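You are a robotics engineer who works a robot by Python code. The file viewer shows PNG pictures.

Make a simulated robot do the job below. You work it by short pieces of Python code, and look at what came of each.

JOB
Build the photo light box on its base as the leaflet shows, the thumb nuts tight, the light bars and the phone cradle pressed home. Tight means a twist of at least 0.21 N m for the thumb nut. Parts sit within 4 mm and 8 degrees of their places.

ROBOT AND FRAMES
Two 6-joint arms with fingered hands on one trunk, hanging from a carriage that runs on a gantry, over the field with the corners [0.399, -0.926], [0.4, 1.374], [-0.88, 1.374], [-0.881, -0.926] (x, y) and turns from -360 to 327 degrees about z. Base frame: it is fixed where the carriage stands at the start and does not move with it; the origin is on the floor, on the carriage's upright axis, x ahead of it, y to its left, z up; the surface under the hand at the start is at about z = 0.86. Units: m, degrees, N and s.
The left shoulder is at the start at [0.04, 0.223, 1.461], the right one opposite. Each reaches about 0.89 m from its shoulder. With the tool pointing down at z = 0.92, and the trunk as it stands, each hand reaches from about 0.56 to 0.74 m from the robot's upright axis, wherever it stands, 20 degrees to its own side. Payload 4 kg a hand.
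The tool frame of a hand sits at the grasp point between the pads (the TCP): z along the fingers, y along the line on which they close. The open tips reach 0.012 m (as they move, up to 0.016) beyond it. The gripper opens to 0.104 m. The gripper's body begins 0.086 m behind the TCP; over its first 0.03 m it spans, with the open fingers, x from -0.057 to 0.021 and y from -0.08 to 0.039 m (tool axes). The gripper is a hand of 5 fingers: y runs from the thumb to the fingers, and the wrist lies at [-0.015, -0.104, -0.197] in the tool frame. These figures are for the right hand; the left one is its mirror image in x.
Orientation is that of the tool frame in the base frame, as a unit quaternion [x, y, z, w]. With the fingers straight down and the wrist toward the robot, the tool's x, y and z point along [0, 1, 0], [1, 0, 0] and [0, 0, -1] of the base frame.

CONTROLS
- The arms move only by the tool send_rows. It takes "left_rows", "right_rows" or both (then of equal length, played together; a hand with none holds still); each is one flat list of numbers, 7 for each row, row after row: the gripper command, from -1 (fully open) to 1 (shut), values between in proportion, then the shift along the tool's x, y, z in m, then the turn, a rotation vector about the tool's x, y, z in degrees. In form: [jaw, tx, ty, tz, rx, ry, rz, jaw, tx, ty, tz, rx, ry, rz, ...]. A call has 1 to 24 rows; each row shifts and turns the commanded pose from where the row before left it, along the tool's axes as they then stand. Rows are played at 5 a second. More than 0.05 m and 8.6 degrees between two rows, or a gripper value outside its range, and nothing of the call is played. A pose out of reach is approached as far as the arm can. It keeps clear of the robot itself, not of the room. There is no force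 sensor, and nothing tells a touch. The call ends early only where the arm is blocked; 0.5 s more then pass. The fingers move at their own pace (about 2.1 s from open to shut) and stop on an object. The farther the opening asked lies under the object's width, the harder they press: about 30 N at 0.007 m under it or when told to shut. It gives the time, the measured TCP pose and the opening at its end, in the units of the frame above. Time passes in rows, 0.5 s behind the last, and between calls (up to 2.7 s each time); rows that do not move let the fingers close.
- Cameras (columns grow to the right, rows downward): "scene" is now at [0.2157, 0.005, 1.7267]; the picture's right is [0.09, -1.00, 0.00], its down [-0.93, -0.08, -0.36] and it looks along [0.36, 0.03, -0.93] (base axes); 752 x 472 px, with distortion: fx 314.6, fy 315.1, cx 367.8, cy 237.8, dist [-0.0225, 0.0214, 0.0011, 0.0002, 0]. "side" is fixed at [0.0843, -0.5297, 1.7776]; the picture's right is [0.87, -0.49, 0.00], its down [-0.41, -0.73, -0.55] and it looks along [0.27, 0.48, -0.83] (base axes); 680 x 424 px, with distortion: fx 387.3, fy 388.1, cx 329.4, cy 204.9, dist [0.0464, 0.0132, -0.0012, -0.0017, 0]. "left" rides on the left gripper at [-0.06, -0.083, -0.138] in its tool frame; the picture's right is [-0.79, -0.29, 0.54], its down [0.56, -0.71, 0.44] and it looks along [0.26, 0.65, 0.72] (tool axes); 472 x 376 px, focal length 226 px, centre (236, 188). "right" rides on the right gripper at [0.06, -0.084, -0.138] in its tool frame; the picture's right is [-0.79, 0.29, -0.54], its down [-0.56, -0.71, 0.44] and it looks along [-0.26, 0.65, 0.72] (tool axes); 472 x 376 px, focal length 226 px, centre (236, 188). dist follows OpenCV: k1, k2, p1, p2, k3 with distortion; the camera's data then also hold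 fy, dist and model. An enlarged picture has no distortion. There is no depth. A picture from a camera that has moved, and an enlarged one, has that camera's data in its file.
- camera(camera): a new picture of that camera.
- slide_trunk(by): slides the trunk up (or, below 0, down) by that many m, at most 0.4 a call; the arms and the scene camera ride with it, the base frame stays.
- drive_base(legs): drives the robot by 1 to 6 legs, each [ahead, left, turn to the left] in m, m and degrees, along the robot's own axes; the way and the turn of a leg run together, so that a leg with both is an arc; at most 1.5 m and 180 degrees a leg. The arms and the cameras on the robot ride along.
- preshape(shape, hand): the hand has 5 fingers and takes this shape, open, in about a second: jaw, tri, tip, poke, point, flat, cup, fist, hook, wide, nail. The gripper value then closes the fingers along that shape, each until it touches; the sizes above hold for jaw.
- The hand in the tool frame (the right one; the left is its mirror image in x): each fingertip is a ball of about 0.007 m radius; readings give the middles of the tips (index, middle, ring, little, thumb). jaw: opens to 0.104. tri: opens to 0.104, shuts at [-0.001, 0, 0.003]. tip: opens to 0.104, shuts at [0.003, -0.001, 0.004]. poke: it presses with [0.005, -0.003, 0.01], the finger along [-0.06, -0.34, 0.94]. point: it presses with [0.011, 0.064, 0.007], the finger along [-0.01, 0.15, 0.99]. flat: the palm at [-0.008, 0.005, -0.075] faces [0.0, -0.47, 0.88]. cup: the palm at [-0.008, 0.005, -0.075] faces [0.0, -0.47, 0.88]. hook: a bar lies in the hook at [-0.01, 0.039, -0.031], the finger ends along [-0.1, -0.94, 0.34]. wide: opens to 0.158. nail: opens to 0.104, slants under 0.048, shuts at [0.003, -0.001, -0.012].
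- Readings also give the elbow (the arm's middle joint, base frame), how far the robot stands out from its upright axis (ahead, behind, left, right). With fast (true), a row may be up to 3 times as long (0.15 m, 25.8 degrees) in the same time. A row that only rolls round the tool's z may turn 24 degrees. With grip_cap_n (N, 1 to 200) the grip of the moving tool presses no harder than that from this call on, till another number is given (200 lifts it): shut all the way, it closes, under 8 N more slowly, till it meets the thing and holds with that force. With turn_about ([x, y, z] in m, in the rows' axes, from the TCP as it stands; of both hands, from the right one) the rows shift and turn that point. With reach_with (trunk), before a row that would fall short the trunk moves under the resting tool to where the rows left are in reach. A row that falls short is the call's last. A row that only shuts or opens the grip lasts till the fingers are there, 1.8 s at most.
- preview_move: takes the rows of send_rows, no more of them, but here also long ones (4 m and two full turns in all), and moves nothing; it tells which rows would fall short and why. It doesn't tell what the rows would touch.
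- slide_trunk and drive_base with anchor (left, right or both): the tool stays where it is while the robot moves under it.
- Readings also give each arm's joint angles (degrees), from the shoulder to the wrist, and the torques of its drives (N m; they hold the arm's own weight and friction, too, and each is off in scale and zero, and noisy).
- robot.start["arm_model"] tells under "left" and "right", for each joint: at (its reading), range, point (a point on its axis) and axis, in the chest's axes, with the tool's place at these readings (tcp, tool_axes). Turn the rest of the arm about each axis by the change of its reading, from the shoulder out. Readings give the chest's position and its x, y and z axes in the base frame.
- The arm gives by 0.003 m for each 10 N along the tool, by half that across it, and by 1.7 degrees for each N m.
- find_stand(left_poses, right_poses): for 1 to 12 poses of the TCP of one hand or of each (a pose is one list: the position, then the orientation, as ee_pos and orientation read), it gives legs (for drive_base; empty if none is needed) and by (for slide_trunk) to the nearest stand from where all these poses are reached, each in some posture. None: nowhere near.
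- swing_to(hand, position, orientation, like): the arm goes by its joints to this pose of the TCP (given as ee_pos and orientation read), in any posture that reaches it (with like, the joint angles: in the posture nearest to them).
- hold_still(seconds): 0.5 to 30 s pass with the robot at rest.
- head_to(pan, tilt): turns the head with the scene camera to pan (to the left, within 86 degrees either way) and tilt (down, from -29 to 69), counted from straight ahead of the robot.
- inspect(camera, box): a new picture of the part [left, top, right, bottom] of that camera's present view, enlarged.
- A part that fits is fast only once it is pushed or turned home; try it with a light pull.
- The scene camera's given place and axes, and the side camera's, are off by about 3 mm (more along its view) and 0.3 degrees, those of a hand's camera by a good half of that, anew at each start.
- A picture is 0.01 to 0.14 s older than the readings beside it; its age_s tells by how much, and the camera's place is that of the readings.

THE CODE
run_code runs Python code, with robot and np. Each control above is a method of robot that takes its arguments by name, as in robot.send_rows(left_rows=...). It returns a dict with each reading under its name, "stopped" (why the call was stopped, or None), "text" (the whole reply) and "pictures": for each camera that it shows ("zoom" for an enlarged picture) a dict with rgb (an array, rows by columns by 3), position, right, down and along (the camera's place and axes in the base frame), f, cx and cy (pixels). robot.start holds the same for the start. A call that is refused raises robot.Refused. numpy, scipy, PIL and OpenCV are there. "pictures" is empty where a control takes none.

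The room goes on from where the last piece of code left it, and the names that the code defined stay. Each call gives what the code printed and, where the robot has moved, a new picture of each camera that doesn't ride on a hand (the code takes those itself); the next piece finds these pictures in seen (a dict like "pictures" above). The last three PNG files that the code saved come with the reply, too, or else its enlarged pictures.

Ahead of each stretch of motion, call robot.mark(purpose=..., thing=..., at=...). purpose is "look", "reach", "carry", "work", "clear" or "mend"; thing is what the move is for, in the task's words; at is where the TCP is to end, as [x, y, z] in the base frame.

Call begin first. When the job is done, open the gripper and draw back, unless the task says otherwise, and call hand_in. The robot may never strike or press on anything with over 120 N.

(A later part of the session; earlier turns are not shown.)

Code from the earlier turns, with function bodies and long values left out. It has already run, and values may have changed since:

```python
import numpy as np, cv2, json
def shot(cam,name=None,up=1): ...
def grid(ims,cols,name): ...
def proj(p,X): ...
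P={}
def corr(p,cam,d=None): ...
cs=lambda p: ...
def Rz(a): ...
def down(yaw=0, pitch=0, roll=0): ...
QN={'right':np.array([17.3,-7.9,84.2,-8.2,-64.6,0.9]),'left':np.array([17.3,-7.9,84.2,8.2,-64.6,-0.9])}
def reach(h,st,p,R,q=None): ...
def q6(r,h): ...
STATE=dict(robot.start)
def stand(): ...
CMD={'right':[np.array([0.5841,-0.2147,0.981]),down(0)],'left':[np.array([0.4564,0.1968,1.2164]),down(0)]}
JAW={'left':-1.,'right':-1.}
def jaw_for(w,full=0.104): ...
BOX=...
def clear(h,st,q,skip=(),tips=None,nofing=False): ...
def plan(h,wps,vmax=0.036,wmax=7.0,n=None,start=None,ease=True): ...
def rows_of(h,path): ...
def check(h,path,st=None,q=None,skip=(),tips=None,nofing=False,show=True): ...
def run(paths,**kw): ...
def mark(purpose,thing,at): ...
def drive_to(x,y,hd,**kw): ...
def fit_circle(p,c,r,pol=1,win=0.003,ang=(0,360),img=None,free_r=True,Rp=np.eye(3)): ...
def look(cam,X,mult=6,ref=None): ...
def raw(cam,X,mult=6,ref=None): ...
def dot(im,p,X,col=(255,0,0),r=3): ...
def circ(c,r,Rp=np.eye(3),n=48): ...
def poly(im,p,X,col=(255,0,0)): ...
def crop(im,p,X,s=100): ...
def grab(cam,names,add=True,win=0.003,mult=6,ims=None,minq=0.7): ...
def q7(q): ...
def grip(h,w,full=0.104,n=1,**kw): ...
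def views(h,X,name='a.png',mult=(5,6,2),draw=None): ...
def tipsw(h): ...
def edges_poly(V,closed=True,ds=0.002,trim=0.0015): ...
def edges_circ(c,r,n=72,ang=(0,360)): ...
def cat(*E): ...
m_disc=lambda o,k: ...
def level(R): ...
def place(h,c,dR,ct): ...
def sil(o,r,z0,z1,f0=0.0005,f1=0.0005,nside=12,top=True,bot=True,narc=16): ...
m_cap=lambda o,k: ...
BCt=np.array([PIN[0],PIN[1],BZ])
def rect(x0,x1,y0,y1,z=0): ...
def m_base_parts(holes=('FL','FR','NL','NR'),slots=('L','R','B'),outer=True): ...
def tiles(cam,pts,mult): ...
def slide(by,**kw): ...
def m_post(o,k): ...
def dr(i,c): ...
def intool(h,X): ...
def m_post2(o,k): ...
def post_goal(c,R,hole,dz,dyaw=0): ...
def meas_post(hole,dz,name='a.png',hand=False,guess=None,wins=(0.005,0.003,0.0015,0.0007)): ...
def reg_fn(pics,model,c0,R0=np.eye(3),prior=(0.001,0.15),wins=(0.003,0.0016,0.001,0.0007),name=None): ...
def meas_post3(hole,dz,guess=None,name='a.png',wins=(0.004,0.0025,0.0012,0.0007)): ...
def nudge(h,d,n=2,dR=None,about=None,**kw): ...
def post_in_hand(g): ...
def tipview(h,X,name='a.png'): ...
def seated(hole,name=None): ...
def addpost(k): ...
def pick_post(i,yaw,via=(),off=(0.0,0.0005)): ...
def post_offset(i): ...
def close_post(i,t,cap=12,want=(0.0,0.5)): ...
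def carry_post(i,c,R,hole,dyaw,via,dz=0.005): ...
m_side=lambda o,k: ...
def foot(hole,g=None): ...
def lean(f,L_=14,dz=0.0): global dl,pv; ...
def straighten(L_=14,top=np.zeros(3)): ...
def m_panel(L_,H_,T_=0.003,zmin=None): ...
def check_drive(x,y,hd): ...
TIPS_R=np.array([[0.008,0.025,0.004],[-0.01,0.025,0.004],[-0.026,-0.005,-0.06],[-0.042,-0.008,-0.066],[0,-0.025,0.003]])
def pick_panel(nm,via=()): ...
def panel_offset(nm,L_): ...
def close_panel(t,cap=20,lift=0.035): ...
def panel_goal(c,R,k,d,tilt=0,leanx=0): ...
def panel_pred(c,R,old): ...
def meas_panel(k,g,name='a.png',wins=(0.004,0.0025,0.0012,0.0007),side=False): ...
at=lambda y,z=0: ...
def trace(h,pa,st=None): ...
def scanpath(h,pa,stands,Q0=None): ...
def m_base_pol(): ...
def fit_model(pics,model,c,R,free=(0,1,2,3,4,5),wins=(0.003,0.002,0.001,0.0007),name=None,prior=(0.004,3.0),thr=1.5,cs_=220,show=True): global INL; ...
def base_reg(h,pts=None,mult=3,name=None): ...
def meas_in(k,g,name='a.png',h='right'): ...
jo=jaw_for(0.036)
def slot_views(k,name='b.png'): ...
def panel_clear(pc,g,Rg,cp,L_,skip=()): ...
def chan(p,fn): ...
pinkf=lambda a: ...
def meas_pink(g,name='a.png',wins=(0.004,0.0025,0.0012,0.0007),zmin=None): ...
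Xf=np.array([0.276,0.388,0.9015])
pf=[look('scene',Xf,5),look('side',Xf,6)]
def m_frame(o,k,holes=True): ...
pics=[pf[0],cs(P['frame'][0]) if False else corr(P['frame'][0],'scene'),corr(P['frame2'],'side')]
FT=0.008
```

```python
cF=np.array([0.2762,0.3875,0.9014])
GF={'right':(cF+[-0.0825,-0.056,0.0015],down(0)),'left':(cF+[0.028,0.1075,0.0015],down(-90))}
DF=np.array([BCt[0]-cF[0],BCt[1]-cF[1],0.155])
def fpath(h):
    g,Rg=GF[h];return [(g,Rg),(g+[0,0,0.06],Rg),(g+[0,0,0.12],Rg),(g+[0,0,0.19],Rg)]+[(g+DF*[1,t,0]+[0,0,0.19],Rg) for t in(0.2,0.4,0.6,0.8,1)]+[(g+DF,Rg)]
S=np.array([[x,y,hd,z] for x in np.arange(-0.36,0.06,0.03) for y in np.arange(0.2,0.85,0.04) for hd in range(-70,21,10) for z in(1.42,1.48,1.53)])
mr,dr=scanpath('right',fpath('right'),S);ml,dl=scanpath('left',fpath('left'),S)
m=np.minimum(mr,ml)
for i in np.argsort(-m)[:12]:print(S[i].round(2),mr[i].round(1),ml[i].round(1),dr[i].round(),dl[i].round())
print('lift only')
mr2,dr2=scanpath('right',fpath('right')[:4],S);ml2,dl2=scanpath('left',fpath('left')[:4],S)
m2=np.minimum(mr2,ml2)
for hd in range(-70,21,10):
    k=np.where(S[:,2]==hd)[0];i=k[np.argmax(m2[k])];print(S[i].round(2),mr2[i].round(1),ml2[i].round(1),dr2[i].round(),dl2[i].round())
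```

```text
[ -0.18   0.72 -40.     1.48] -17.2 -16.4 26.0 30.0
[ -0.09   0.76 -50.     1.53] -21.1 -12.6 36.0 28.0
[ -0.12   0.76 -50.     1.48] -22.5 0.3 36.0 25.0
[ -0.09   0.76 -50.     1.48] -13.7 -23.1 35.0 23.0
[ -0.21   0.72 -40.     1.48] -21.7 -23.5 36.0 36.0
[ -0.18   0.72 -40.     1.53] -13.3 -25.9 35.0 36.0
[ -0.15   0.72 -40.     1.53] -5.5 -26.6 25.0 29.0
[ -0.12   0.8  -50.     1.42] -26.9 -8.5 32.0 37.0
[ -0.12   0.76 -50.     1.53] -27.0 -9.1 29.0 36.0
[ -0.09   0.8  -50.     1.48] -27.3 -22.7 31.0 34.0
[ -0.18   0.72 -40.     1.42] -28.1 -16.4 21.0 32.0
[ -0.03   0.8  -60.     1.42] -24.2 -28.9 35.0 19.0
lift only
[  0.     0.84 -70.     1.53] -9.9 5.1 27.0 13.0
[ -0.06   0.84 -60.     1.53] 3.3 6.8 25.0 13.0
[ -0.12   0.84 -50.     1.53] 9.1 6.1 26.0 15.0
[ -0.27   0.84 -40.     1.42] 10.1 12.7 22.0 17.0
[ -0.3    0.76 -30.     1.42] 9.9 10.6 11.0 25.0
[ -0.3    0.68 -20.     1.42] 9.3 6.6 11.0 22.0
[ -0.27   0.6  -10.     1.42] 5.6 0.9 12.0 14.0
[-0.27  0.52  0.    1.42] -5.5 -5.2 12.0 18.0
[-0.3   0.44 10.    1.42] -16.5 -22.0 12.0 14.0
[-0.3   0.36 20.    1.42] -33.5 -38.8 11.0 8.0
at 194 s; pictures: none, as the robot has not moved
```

```python
am=robot.start['arm_model']
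for h in('right','left'):
    print(h,am[h] if not isinstance(am[h],dict) else {k:v for k,v in am[h].items()})
print(QN)
print(STATE['trunk travel left (down, up)'])
for st in([-0.27,0.84,-40,1.42],[-0.15,0.72,-40,1.35]):
  for h in GF:
    q=None
    for w in fpath(h)[:4:3]:
        m,q=reach(h,np.array(st),w[0],w[1],q);print(st,h,round(m),q.round())
```

```text
right {'at': [17.31, -7.86, 0.0, 84.22, -8.18, -64.59, 0.87], 'range': [[-66.0, 170.0], [-23.0, 147.0], [0.0, 0.0], [2.0, 144.0], [-164.0, 164.0], [-115.0, 115.0], [-172.0, 172.0]], 'point': [[0.04, -0.1523, 0.0], [0.04, -0.223, 0.0], [0.0704, -0.2089, -0.0976], [0.1703, -0.1759, -0.3164], [0.2731, -0.1705, -0.326], [0.4796, -0.2301, -0.2832], [0.5127, -0.2301, -0.3271]], 'axis': [[0.0, -1.0, 0.0], [-0.9547, 0.0, -0.2976], [0.0, 0.0, 0.0], [0.0407, -0.9906, -0.1305], [0.9795, 0.0138, 0.2009], [0.0122, -0.9999, 0.009], [0.6018, 0.0002, -0.7986]], 'slides': [False, False, False, False, False, False, False], 'tcp': [0.5841, -0.2151, -0.4804], 'tool_axes': [[0.0, 1.0, 0.0002], [1.0, 0.0, 0.0], [0.0, 0.0002, -1.0]]}
left {'at': [22.14, 17.81, 0.0, 130.58, -160.84, 113.76, -167.3], 'range': [[-66.0, 170.0], [-23.0, 147.0], [0.0, 0.0], [2.0, 144.0], [-164.0, 164.0], [-115.0, 115.0], [-172.0, 172.0]], 'point': [[0.04, 0.1524, 0.0], [0.04, 0.223, 0.0], [0.077, 0.2546, -0.091], [0.1915, 0.3282, -0.2921], [0.2645, 0.3156, -0.2199], [0.3521, 0.2128, -0.0473], [0.3851, 0.2125, -0.0913]], 'axis': [[0.0, -1.0, 0.0], [0.9263, 0.0, 0.3769], [0.0, 0.0, 0.0], [0.1152, -0.9521, -0.2833], [-0.4702, 0.1989, -0.8599], [0.1784, 0.9756, 0.1282], [-0.6016, 0.0051, 0.7988]], 'slides': [False, False, False, False, False, False, False], 'tcp': [0.4564, 0.1967, -0.2445], 'tool_axes': [[0.0028, 1.0, -0.0042], [1.0, -0.0028, -0.0002], [-0.0002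, -0.0042, -1.0]]}
{'right': array([ 11.2207,   4.4748,  89.4963,   4.4988, -63.7218,  -0.0489]), 'left': array([ 11.1989,   4.4706,  89.5322,   4.4948, -63.7348,  -0.0533])}
[-0.784, 0.016]
[-0.27, 0.84, -40, 1.42] right 13 [ 50. -10.  27.  18. -47. -43.]
[-0.27, 0.84, -40, 1.42] right 10 [ 47. -13.  67.  10. -83. -31.]
[-0.27, 0.84, -40, 1.42] left 15 [ 45.  -8.  37.  24. -57. -54.]
[-0.27, 0.84, -40, 1.42] left 13 [ 45. -10.  71.  18. -89. -40.]
[-0.15, 0.72, -40, 1.35] right 1 [ 12. -22.  98.   1. -82. -41.]
[-0.15, 0.72, -40, 1.35] right -29 [  29.  -23.  113.   -7. -112.  -37.]
[-0.15, 0.72, -40, 1.35] left 10 [ 11. -13. 104.  15. -90. -47.]
[-0.15, 0.72, -40, 1.35] left -15 [  28.  -18.  119.   11. -115.  -37.]
at 194 s; pictures: none, as the robot has not moved
```

```python
def fpath2(h):
    g,Rg=GF[h];return [(g+[0,0,0.05],Rg),(g,Rg),(g-[0,0,0.04],Rg)]
S=np.array([[x,y,hd,z] for x in np.arange(-0.42,0.06,0.02) for y in np.arange(0.55,0.98,0.02) for hd in range(-60,-9,10) for z in(1.35,)])
mr,dr=scanpath('right',fpath2('right'),S);ml,dl=scanpath('left',fpath2('left'),S)
m=np.minimum(mr,ml)
for hd in range(-60,-9,10):
    k=np.where(S[:,2]==hd)[0]
    for i in k[np.argsort(-m[k])[:2]]:
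        print(S[i].round(2),mr[i].round(1),ml[i].round(1),[reach(h,S[i],*GF[h])[1].round() for h in GF],[clear(h,S[i],reach(h,S[i],*GF[h])[1],skip=('frame','table'),tips=TIPS_R*([1,1.4,1] if h=='right' else [-1,1.4,1])) for h in GF])
```

```text
[ -0.1    0.93 -60.     1.35] 9.1 9.1 [array([ 49., -13.,  43.,  21., -69., -56.]), array([ 21., -13.,  88.,   5., -76., -29.])] [(0.046, 'postNL', 'knuck'), (0.146, 'postrack', 'knuck')]
[ -0.1    0.91 -60.     1.35] 7.2 9.9 [array([ 44., -15.,  51.,  19., -72., -54.]), array([ 18., -12.,  93.,   6., -78., -29.])] [(0.046, 'postNL', 'knuck'), (0.146, 'postrack', 'knuck')]
[ -0.18   0.89 -50.     1.35] 10.3 11.1 [array([ 44., -12.,  51.,  17., -68., -46.]), array([ 29., -11.,  77.,  12., -76., -37.])] [(0.046, 'postNL', 'knuck'), (0.146, 'postrack', 'knuck')]
[ -0.18   0.91 -50.     1.35] 12.2 10.1 [array([ 48., -10.,  43.,  20., -66., -48.]), array([ 32., -12.,  71.,  11., -73., -37.])] [(0.046, 'postNL', 'knuck'), (0.146, 'postrack', 'knuck')]
[ -0.26   0.85 -40.     1.35] 12.4 11.9 [array([ 43., -10.,  52.,  14., -65., -38.]), array([ 42., -10.,  56.,  18., -71., -47.])] [(0.046, 'postNL', 'knuck'), (0.146, 'postrack', 'knuck')]
[ -0.28   0.85 -40.     1.35] 11.6 13.8 [array([ 48., -11.,  43.,  14., -61., -38.]), array([ 45.,  -9.,  49.,  21., -69., -48.])] [(0.046, 'postNL', 'knuck'), (0.146, 'postrack', 'knuck')]
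[ -0.3    0.77 -30.     1.35] 12.2 10.7 [array([ 33., -10.,  69.,   8., -69., -28.]), array([ 46., -11.,  47.,  22., -72., -56.])] [(0.046, 'postNL', 'knuck'), (0.146, 'postrack', 'knuck')]
[ -0.28   0.75 -30.     1.35] 10.1 10.3 [array([ 28., -12.,  77.,   6., -72., -28.]), array([ 39., -12.,  60.,  21., -78., -55.])] [(0.046, 'postNL', 'knuck'), (0.146, 'postrack', 'knuck')]
[ -0.32   0.67 -20.     1.35] 8.8 10.1 [array([ 22., -13.,  84.,  -1., -72., -19.]), array([ 48., -12.,  45.,  25., -76., -65.])] [(0.046, 'postNL', 'knuck'), (0.146, 'postrack', 'knuck')]
[ -0.3    0.67 -20.     1.35] 8.9 8.5 [array([ 19., -13.,  89.,  -1., -73., -20.]), array([ 42., -14.,  54.,  23., -80., -63.])] [(0.046, 'postNL', 'knuck'), (0.146, 'postrack', 'knuck')]
[ -0.3    0.59 -10.     1.35] 6.3 5.8 [array([ 11., -15., 100.,  -8., -74., -12.]), array([ 44., -16.,  51.,  23., -83., -70.])] [(0.046, 'postNL', 'knuck'), (0.146, 'postrack', 'knuck')]
[ -0.28   0.59 -10.     1.35] 5.7 4.2 [array([  8., -15., 104.,  -8., -75., -14.]), array([ 39., -18.,  59.,  21., -86., -69.])] [(0.046, 'postNL', 'knuck'), (0.146, 'postrack', 'knuck')]
at 194 s; pictures: none, as the robot has not moved
```

```python
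BOX['pink']=([0.369,-0.002,0.9],[0.374,0.199,1.047])
STF=np.array([-0.27,0.85,-40,1.35]);s0=stand()
def restand(p,R,sa,sb):
    Rr=Rz(sb[2]-sa[2]);return Rr@(np.array(p)-sa[[0,1,3]])+sb[[0,1,3]],Rr@R
tr=restand(GF['right'][0]+[0,0,0.035],GF['right'][1],STF,s0);tl=restand(GF['left'][0]+[0,0,0.035],GF['left'][1],STF,s0);print(tr[0],tl[0])
jr,jl=jaw_for(0.077),jaw_for(0.067)
p0,Rcur=CMD['right'][0].copy(),CMD['right'][1].copy()
pa=[(p0+[0,0,0.003],Rcur,jaw_for(0.02)),(p0+[0,0,0.005],Rcur,jo)]
pb=plan('right',[(p0+[0,0,0.045],Rcur,jo),(np.array([0.36,0.14,1.11]),Rz(15)@Rcur,jo),(tr[0],tr[1],jr)],vmax=0.038,start=pa[-1])
pl=plan('left',[(tl[0],tl[1],jl)],n=len(pb))
qr=check('right',pa+pb,tips=TIPS_R,skip=('pink',));check('right',pb[3:],tips=TIPS_R);ql=check('left',pl)
print(np.linalg.norm(np.diff([w[0] for w in pl],axis=0),axis=1).max())
def arc(sa,sb,n=12):
    th=np.radians(sb[2]-sa[2]);d=Rz(sa[2]).T@np.array([sb[0]-sa[0],sb[1]-sa[1],0]);out=[]
    Vf=lambda t:np.eye(2) if abs(t)<1e-6 else np.array([[np.sin(t)/t,-(1-np.cos(t))/t],[(1-np.cos(t))/t,np.sin(t)/t]])
    a=np.linalg.solve(Vf(th),d[:2])
    for k in np.linspace(0,1,n):
        e=Rz(sa[2])@np.r_[Vf(th*k)@(a*k),0];out.append(np.array([sa[0]+e[0],sa[1]+e[1],sa[2]+np.degrees(th*k),sa[3]]))
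    return out
for st in arc(s0,STF,8):print(st.round(2),clear('right',st,qr,tips=TIPS_R*[1,1.8,1]),clear('left',st,ql,tips=TIPS_R*[-1,1.6,1]))
r=robot.preview_move(left_rows=rows_of('left',[(CMD['left'][0],CMD['left'][1],JAW['left'])]*2+pl)[:24*7],right_rows=rows_of('right',pa+pb)[:24*7]);print(r['text'][:700])
```

```text
[0.2835 0.3169 1.1191] [0.1305 0.4415 1.1191]
right 20 rows; joint margin (12.2, 19, array([ 45., -11.,  55.,  13., -69., -36.])) clear (0.035, 'postFL', 'f0', 10) max step 7.3 end [ 45. -11.  55.  13. -69. -36.]
right 15 rows; joint margin (12.2, 14, array([ 45., -11.,  55.,  13., -69., -36.])) clear (0.031, 'pink', 'f4', 0) max step 10.9 end [ 45. -11.  55.  13. -69. -36.]
left 18 rows; joint margin (13.0, 17, array([ 43., -10.,  59.,  19., -76., -45.])) clear (0.2, 'frame', 'f0', 17) max step 6.3 end [ 43. -10.  59.  19. -76. -45.]
0.02529318939723057
[-0.27 -0.1  44.89  1.53] (0.081, 'w1', 'f4') (0.201, 'frame', 'f0')
[-0.36  0.02 32.77  1.53] (0.078, 'w1', 'f4') (0.201, 'frame', 'f0')
[-0.42  0.16 20.64  1.53] (0.072, 'postNL', 'f4') (0.201, 'frame', 'f0')
[-0.45  0.3   8.51  1.53] (0.065, 'postNL', 'f4') (0.201, 'frame', 'f0')
[-0.45  0.45 -3.62  1.53] (0.068, 'postNL', 'f4') (0.201, 'frame', 'f0')
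[ -0.42   0.6  -15.74   1.53] (0.079, 'postNL', 'f4') (0.189, 'shelf', 'wmotor')
[ -0.36   0.73 -27.87   1.53] (0.095, 'postNL', 'f4') (0.133, 'shelf', 'wmotor')
[ -0.27   0.85 -40.     1.53] (0.113, 'postNL', 'f1') (0.085, 'shelf', 'wmotor')
every row is in reach
left fingertips at the last pose, as now bent (base frame): [[0.156, 0.434, 1.116], [0.157, 0.452, 1.116], [0.125, 0.47, 1.175], [0.123, 0.486, 1.182], [0.102, 0.447, 1.117]]
right fingertips at the last pose, as now bent (base frame): [[0.277, 0.323, 1.113], [0.292, 0.32, 1.114], [0.308, 0.311, 1.184], [0.324, 0.306, 1.189], [0.282, 0.31, 1.115]]
at 194 s; pictures: scene, side
```

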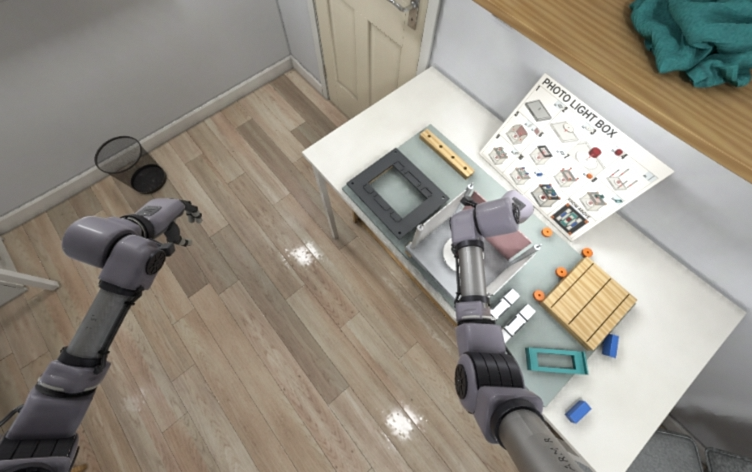

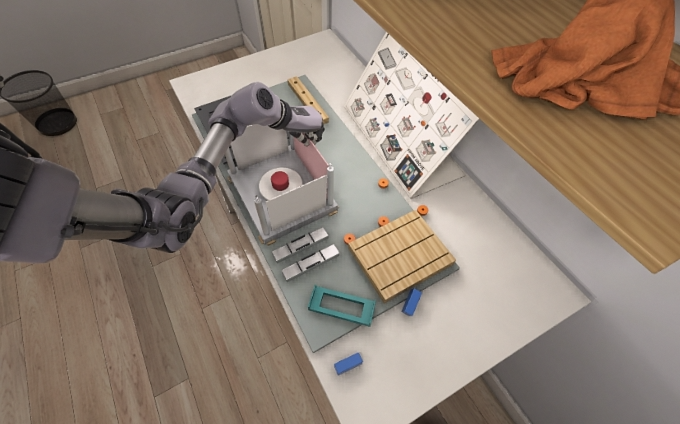

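```python
mark('clear','pink back panel',p0+[0,0,0.045])
L0=(CMD['left'][0].copy(),CMD['left'][1].copy(),JAW['left'])
run({'right':pa+pb[:2]})
mark('reach','top frame',GF['right'][0])
pl=plan('left',[(tl[0],tl[1],jl)],n=len(pb)-2)
run({'right':pb[2:],'left':pl})
drive_to(*STF[:3])
```

```text
right tcp [0.3731 0.1    1.0514] err mm [-1.8 -1.4 -0.9] deg [-0.1  -0.33  0.04] open 0.0247 q [ 21.7  -4.7  69.9 -38.3 -63.6  48.1] t 194.9
right tcp [0.2824 0.3176 1.1176] err mm [-1.1  0.7 -1.5] deg [ 0.1  -0.23  0.29] open 0.0781 q [ 44.8 -10.9  54.7  13.1 -69.  -36. ] t 198.7
left tcp [0.1312 0.4437 1.1206] err mm [0.7 2.2 1.5] deg [-0.01 -0.16 -0.09] open 0.0658 q [ 43.6  -9.8  58.6  18.9 -75.7 -45.3] t 198.7
stand [ -0.2765   0.8344 -39.1314   1.5314] [-0.276, 0.8366, -39.1]
right tcp [0.195  0.3241 1.1185] err mm [-0.   1.2 -0.9] deg [-0.32 -0.    0.1 ] open 0.0781 q [ 44.8 -10.9  54.8  13.  -69.  -36. ] t 204.0
left tcp [0.3053 0.4884 1.1203] err mm [2.3 0.4 0.9] deg [-0.34  0.11 -0.07] open 0.066 q [ 43.6  -9.8  58.4  19.  -75.5 -45.3] t 204.0
at 204 s; pictures: scene, side
```

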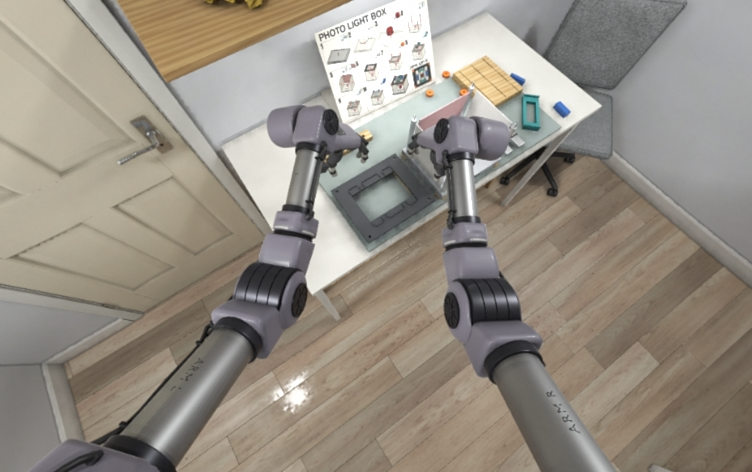

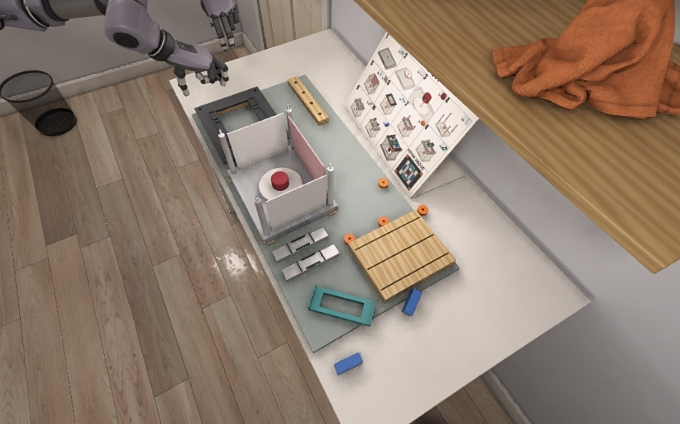

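```python
P['box3']=[look('side',[0.276,0.1,0.98],4),look('scene',[0.276,0.1,0.98],6)]
s0=stand()
for h in CMD:
    print(h,min(clear(h,s0-[0,0,0,dz],q6(STATE,h)) for dz in np.linspace(0,0.18,10)),STATE[h+'_fingertips'])
grid([cv2.resize(p['rgb'],None,fx=1.3,fy=1.3,interpolation=cv2.INTER_CUBIC) for p in P['box3']]+[cv2.resize(shot(h)['rgb'],None,fx=1.6,fy=1.6,interpolation=cv2.INTER_CUBIC) for h in('left','right')],2,'a.png')
```

```text
right (0.02, 'frame', 'f1') [[0.01, 0.0459, 0.0039], [-0.0099, 0.0449, 0.005], [-0.0256, -0.0068, -0.057], [-0.0418, -0.0099, -0.0622], [-0.0004, -0.0464, 0.0028]]
left (0.022, 'frame', 'f1') [[-0.0088, 0.0397, 0.0034], [0.0101, 0.0394, 0.0041], [0.0259, -0.0076, -0.0546], [0.0424, -0.0096, -0.0621], [0.0002, -0.0406, 0.0028]]
at 204 s; pictures: a.png
```

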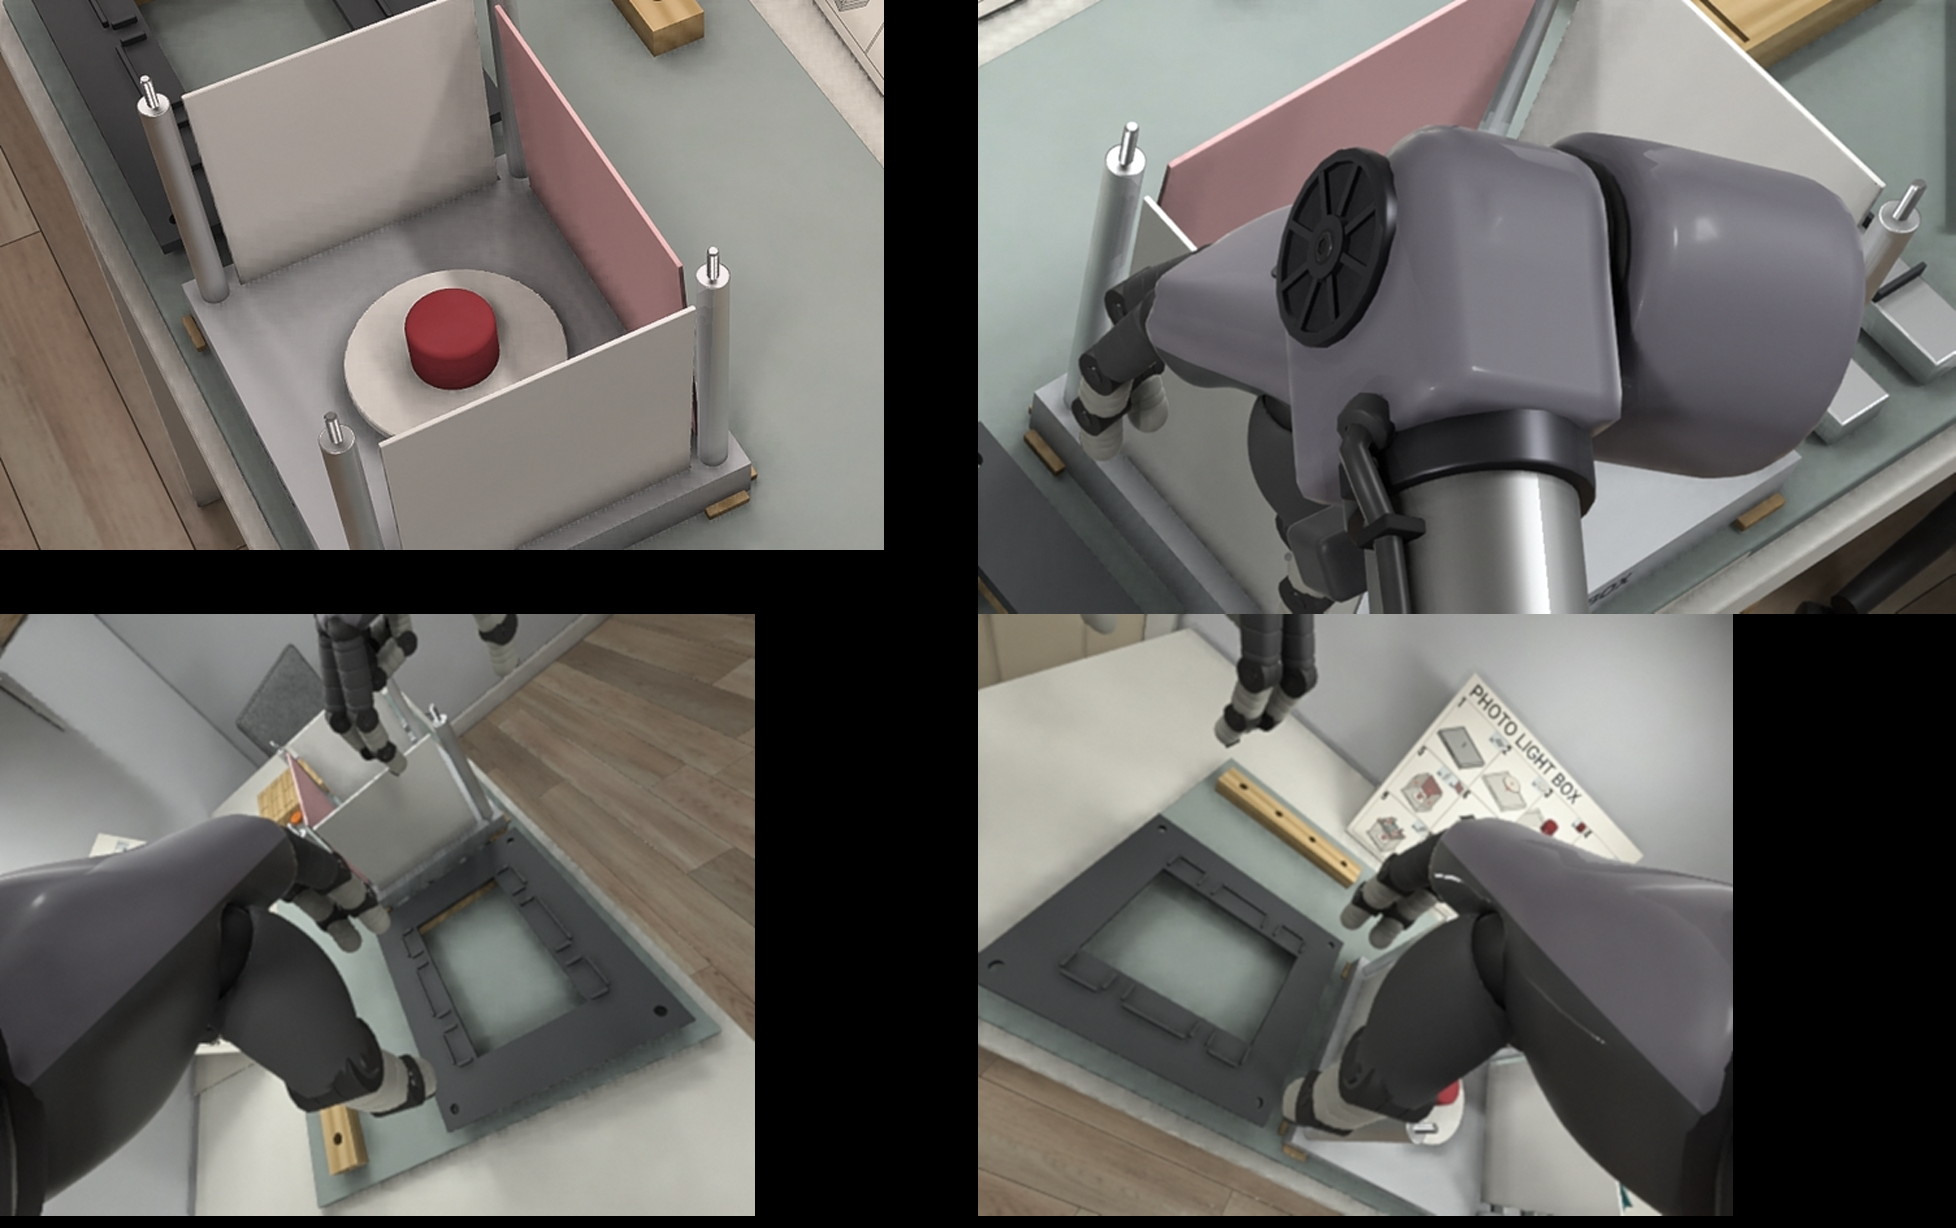

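```python
slide(-0.18)
def frame_in(h,c,R,free=(0,1,2,3,4,5),name=None,prior=(0.004,0.3),wins=(0.005,0.003,0.0016,0.001,0.0007)):
    pts=[c+R@np.array(v) for v in([0,0,0],[-0.08,0.1,0],[0.08,0.1,0],[-0.08,-0.1,0],[0.08,-0.1,0])]
    T=tiles(h,pts,2.2) if h in('left','right') else [look(h,c,3.5 if h=='scene' else 5)]
    print(h,end=' ');return fit_model(T,m_frame,c,R,free=free,name=name,prior=prior,wins=wins)
cs_F,_=frame_in('scene',cF,np.eye(3),name='a.png');cr_F,Rr_F=frame_in('right',cF,np.eye(3),name='b.png');cl_F,Rl_F=frame_in('left',cF,np.eye(3),name='c.png')
```

```text
right tcp [0.1945 0.3243 0.939 ] err mm [-0.5  1.4 -0.4] deg [-0.24 -0.08  0.1 ] open 0.0781 q [ 44.7 -10.9  54.5  13.1 -68.7 -36.1] t 206.7
left tcp [0.304  0.489  0.9405] err mm [1.  1.  1.1] deg [-0.34 -0.   -0.07] open 0.066 q [ 43.6  -9.8  58.1  19.  -75.3 -45.4] t 206.7
stand [ -0.2767   0.836  -39.1394   1.3537] [-0.604, 0.196]
scene fit [0.2804 0.3873 0.8945] rot [-0.91  1.09 -0.42] ['216/434']
right fit [0.2749 0.3892 0.8997] rot [-0.05  0.05 -0.18] ['162/434', '143/434', '164/434', '56/434', '103/434']
left fit [0.2772 0.3874 0.8979] rot [ 0.35  0.21 -0.17] ['141/434', '102/434', '35/434', '151/434']
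at 207 s; pictures: scene, side, a.png, b.png, c.png
```

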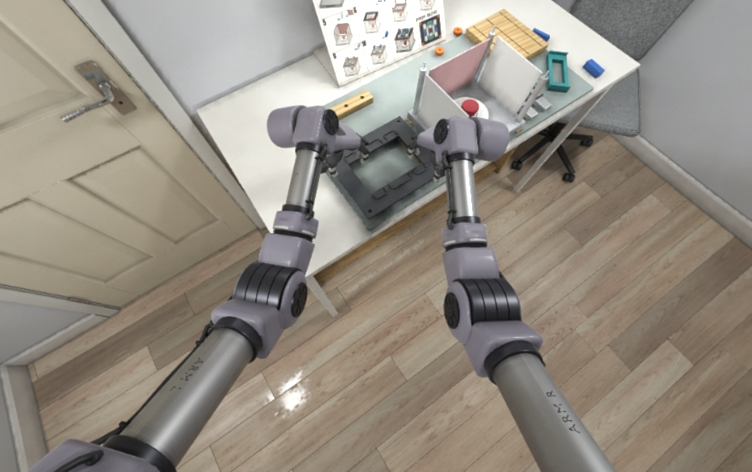

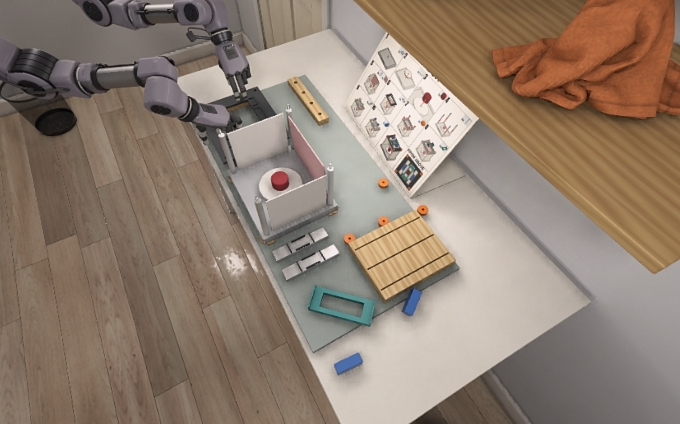

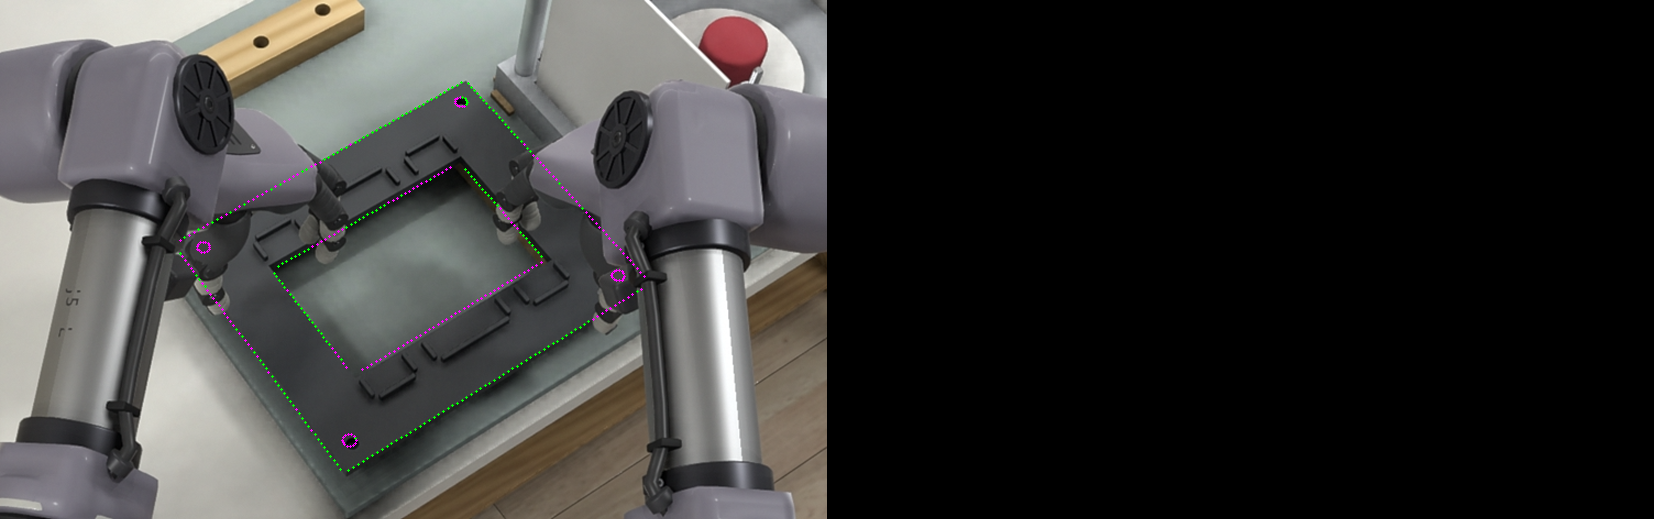

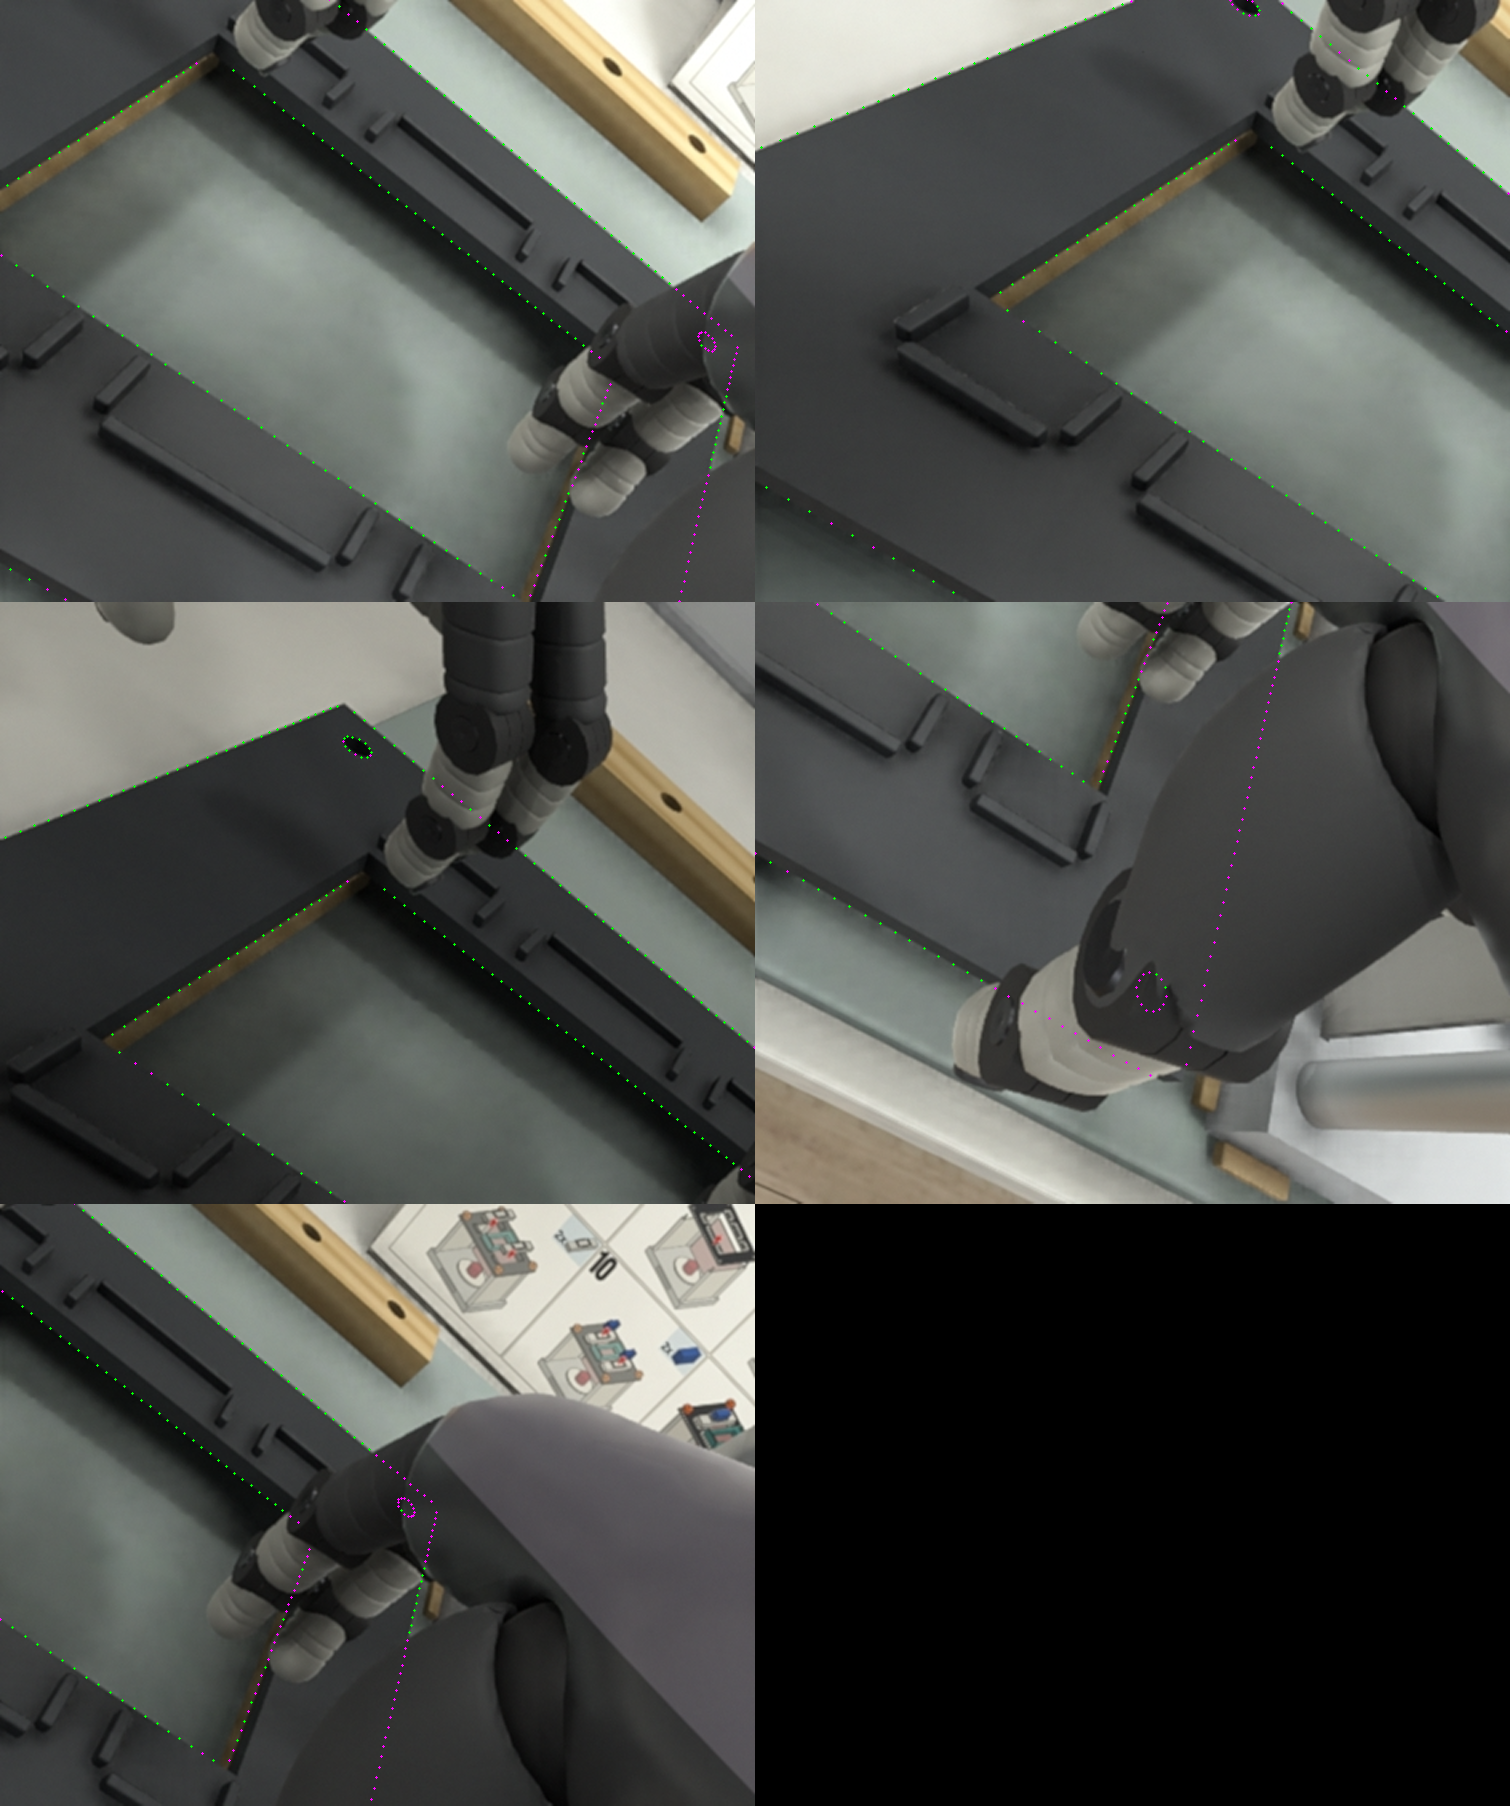

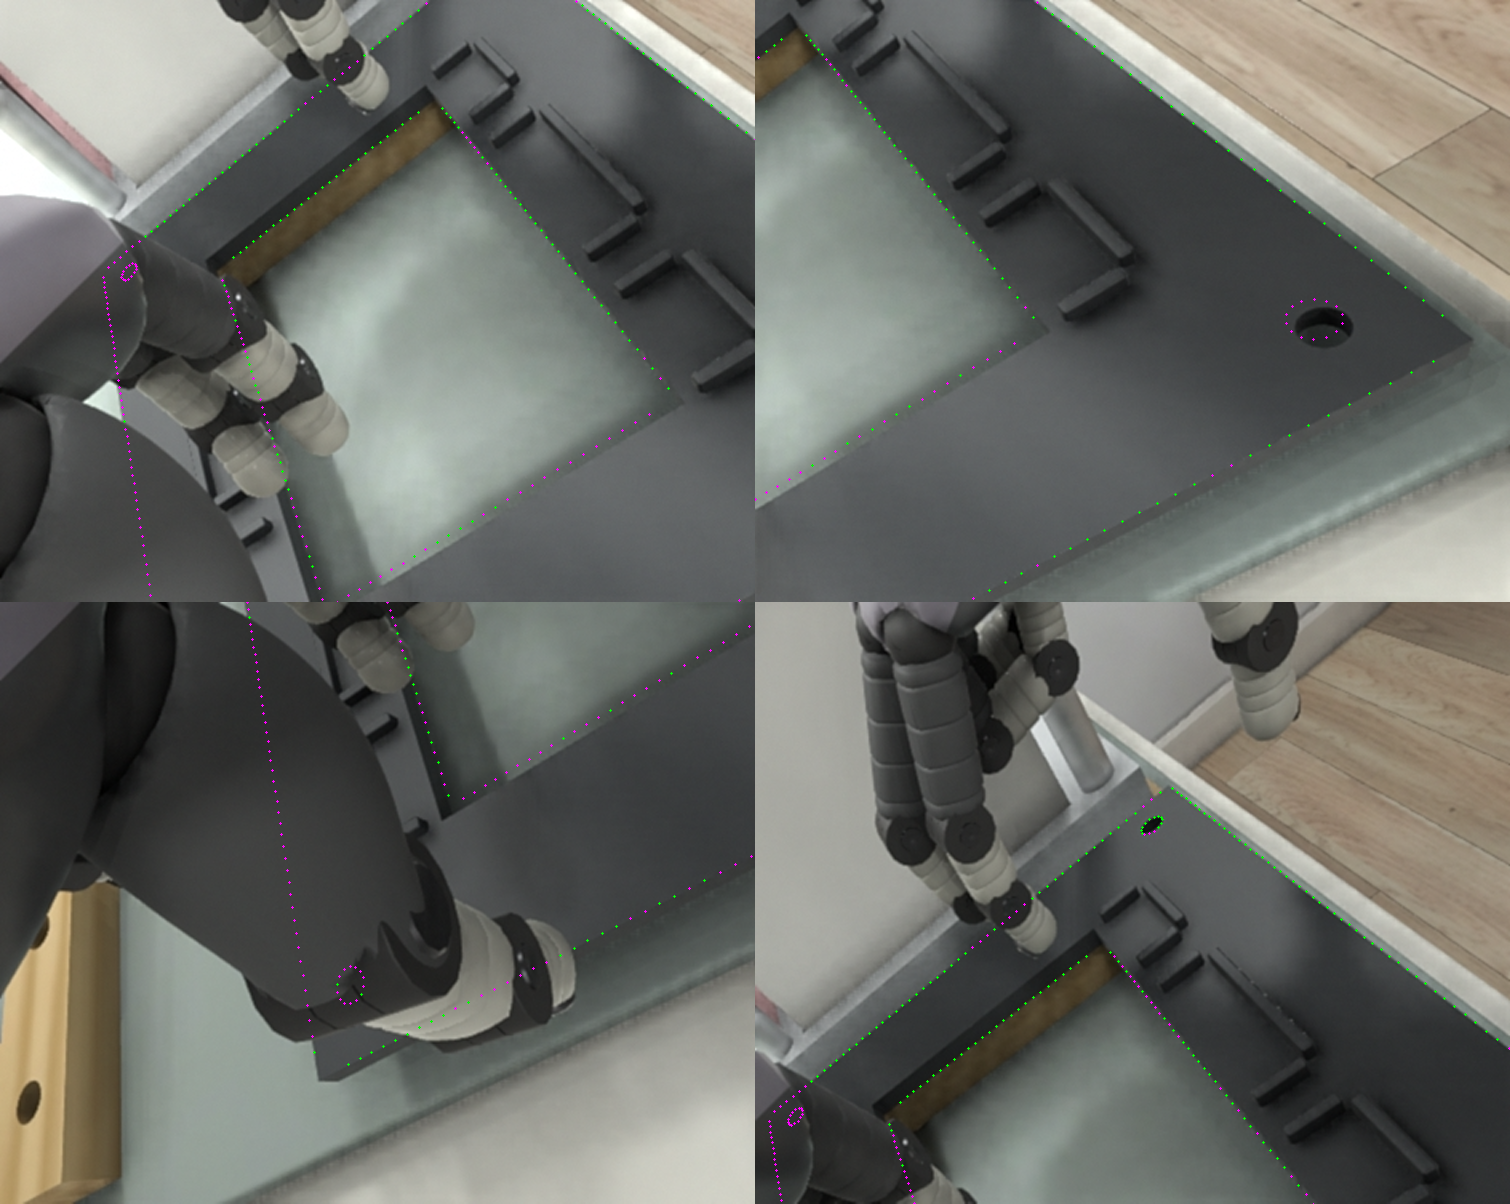

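```python
cl_F,Rl_F=frame_in('left',cF+[-0.0005,0.003,0],np.eye(3),name='c.png',wins=(0.002,0.0012,0.0007))
cs_F,_=frame_in('scene',cF+[0.001,0.002,0],np.eye(3),free=(0,1,5),name='a.png',wins=(0.003,0.002,0.0012,0.0007))
# fingertips seen by the side camera
p=look('side',[0.24,0.40,0.93],6);im=p['rgb'].copy()
for h in CMD:
    for t in tipsw(h)[[0,1,4]]:
        u,v=proj(p,t)[0];cv2.circle(im,(int(u),int(v)),int(0.007*p['f']/1.2),(0,255,0),1)
grid([cv2.resize(im,None,fx=2,fy=2,interpolation=cv2.INTER_CUBIC)],1,'b.png')
```

```text
left fit [0.2768 0.3922 0.9016] rot [ 0.71  0.56 -0.37] ['127/434', '75/434', '34/434', '132/434']
scene fit [0.2787 0.3901 0.9014] rot [0.   0.   0.21] ['145/434']
at 207 s; pictures: c.png, a.png, b.png
```

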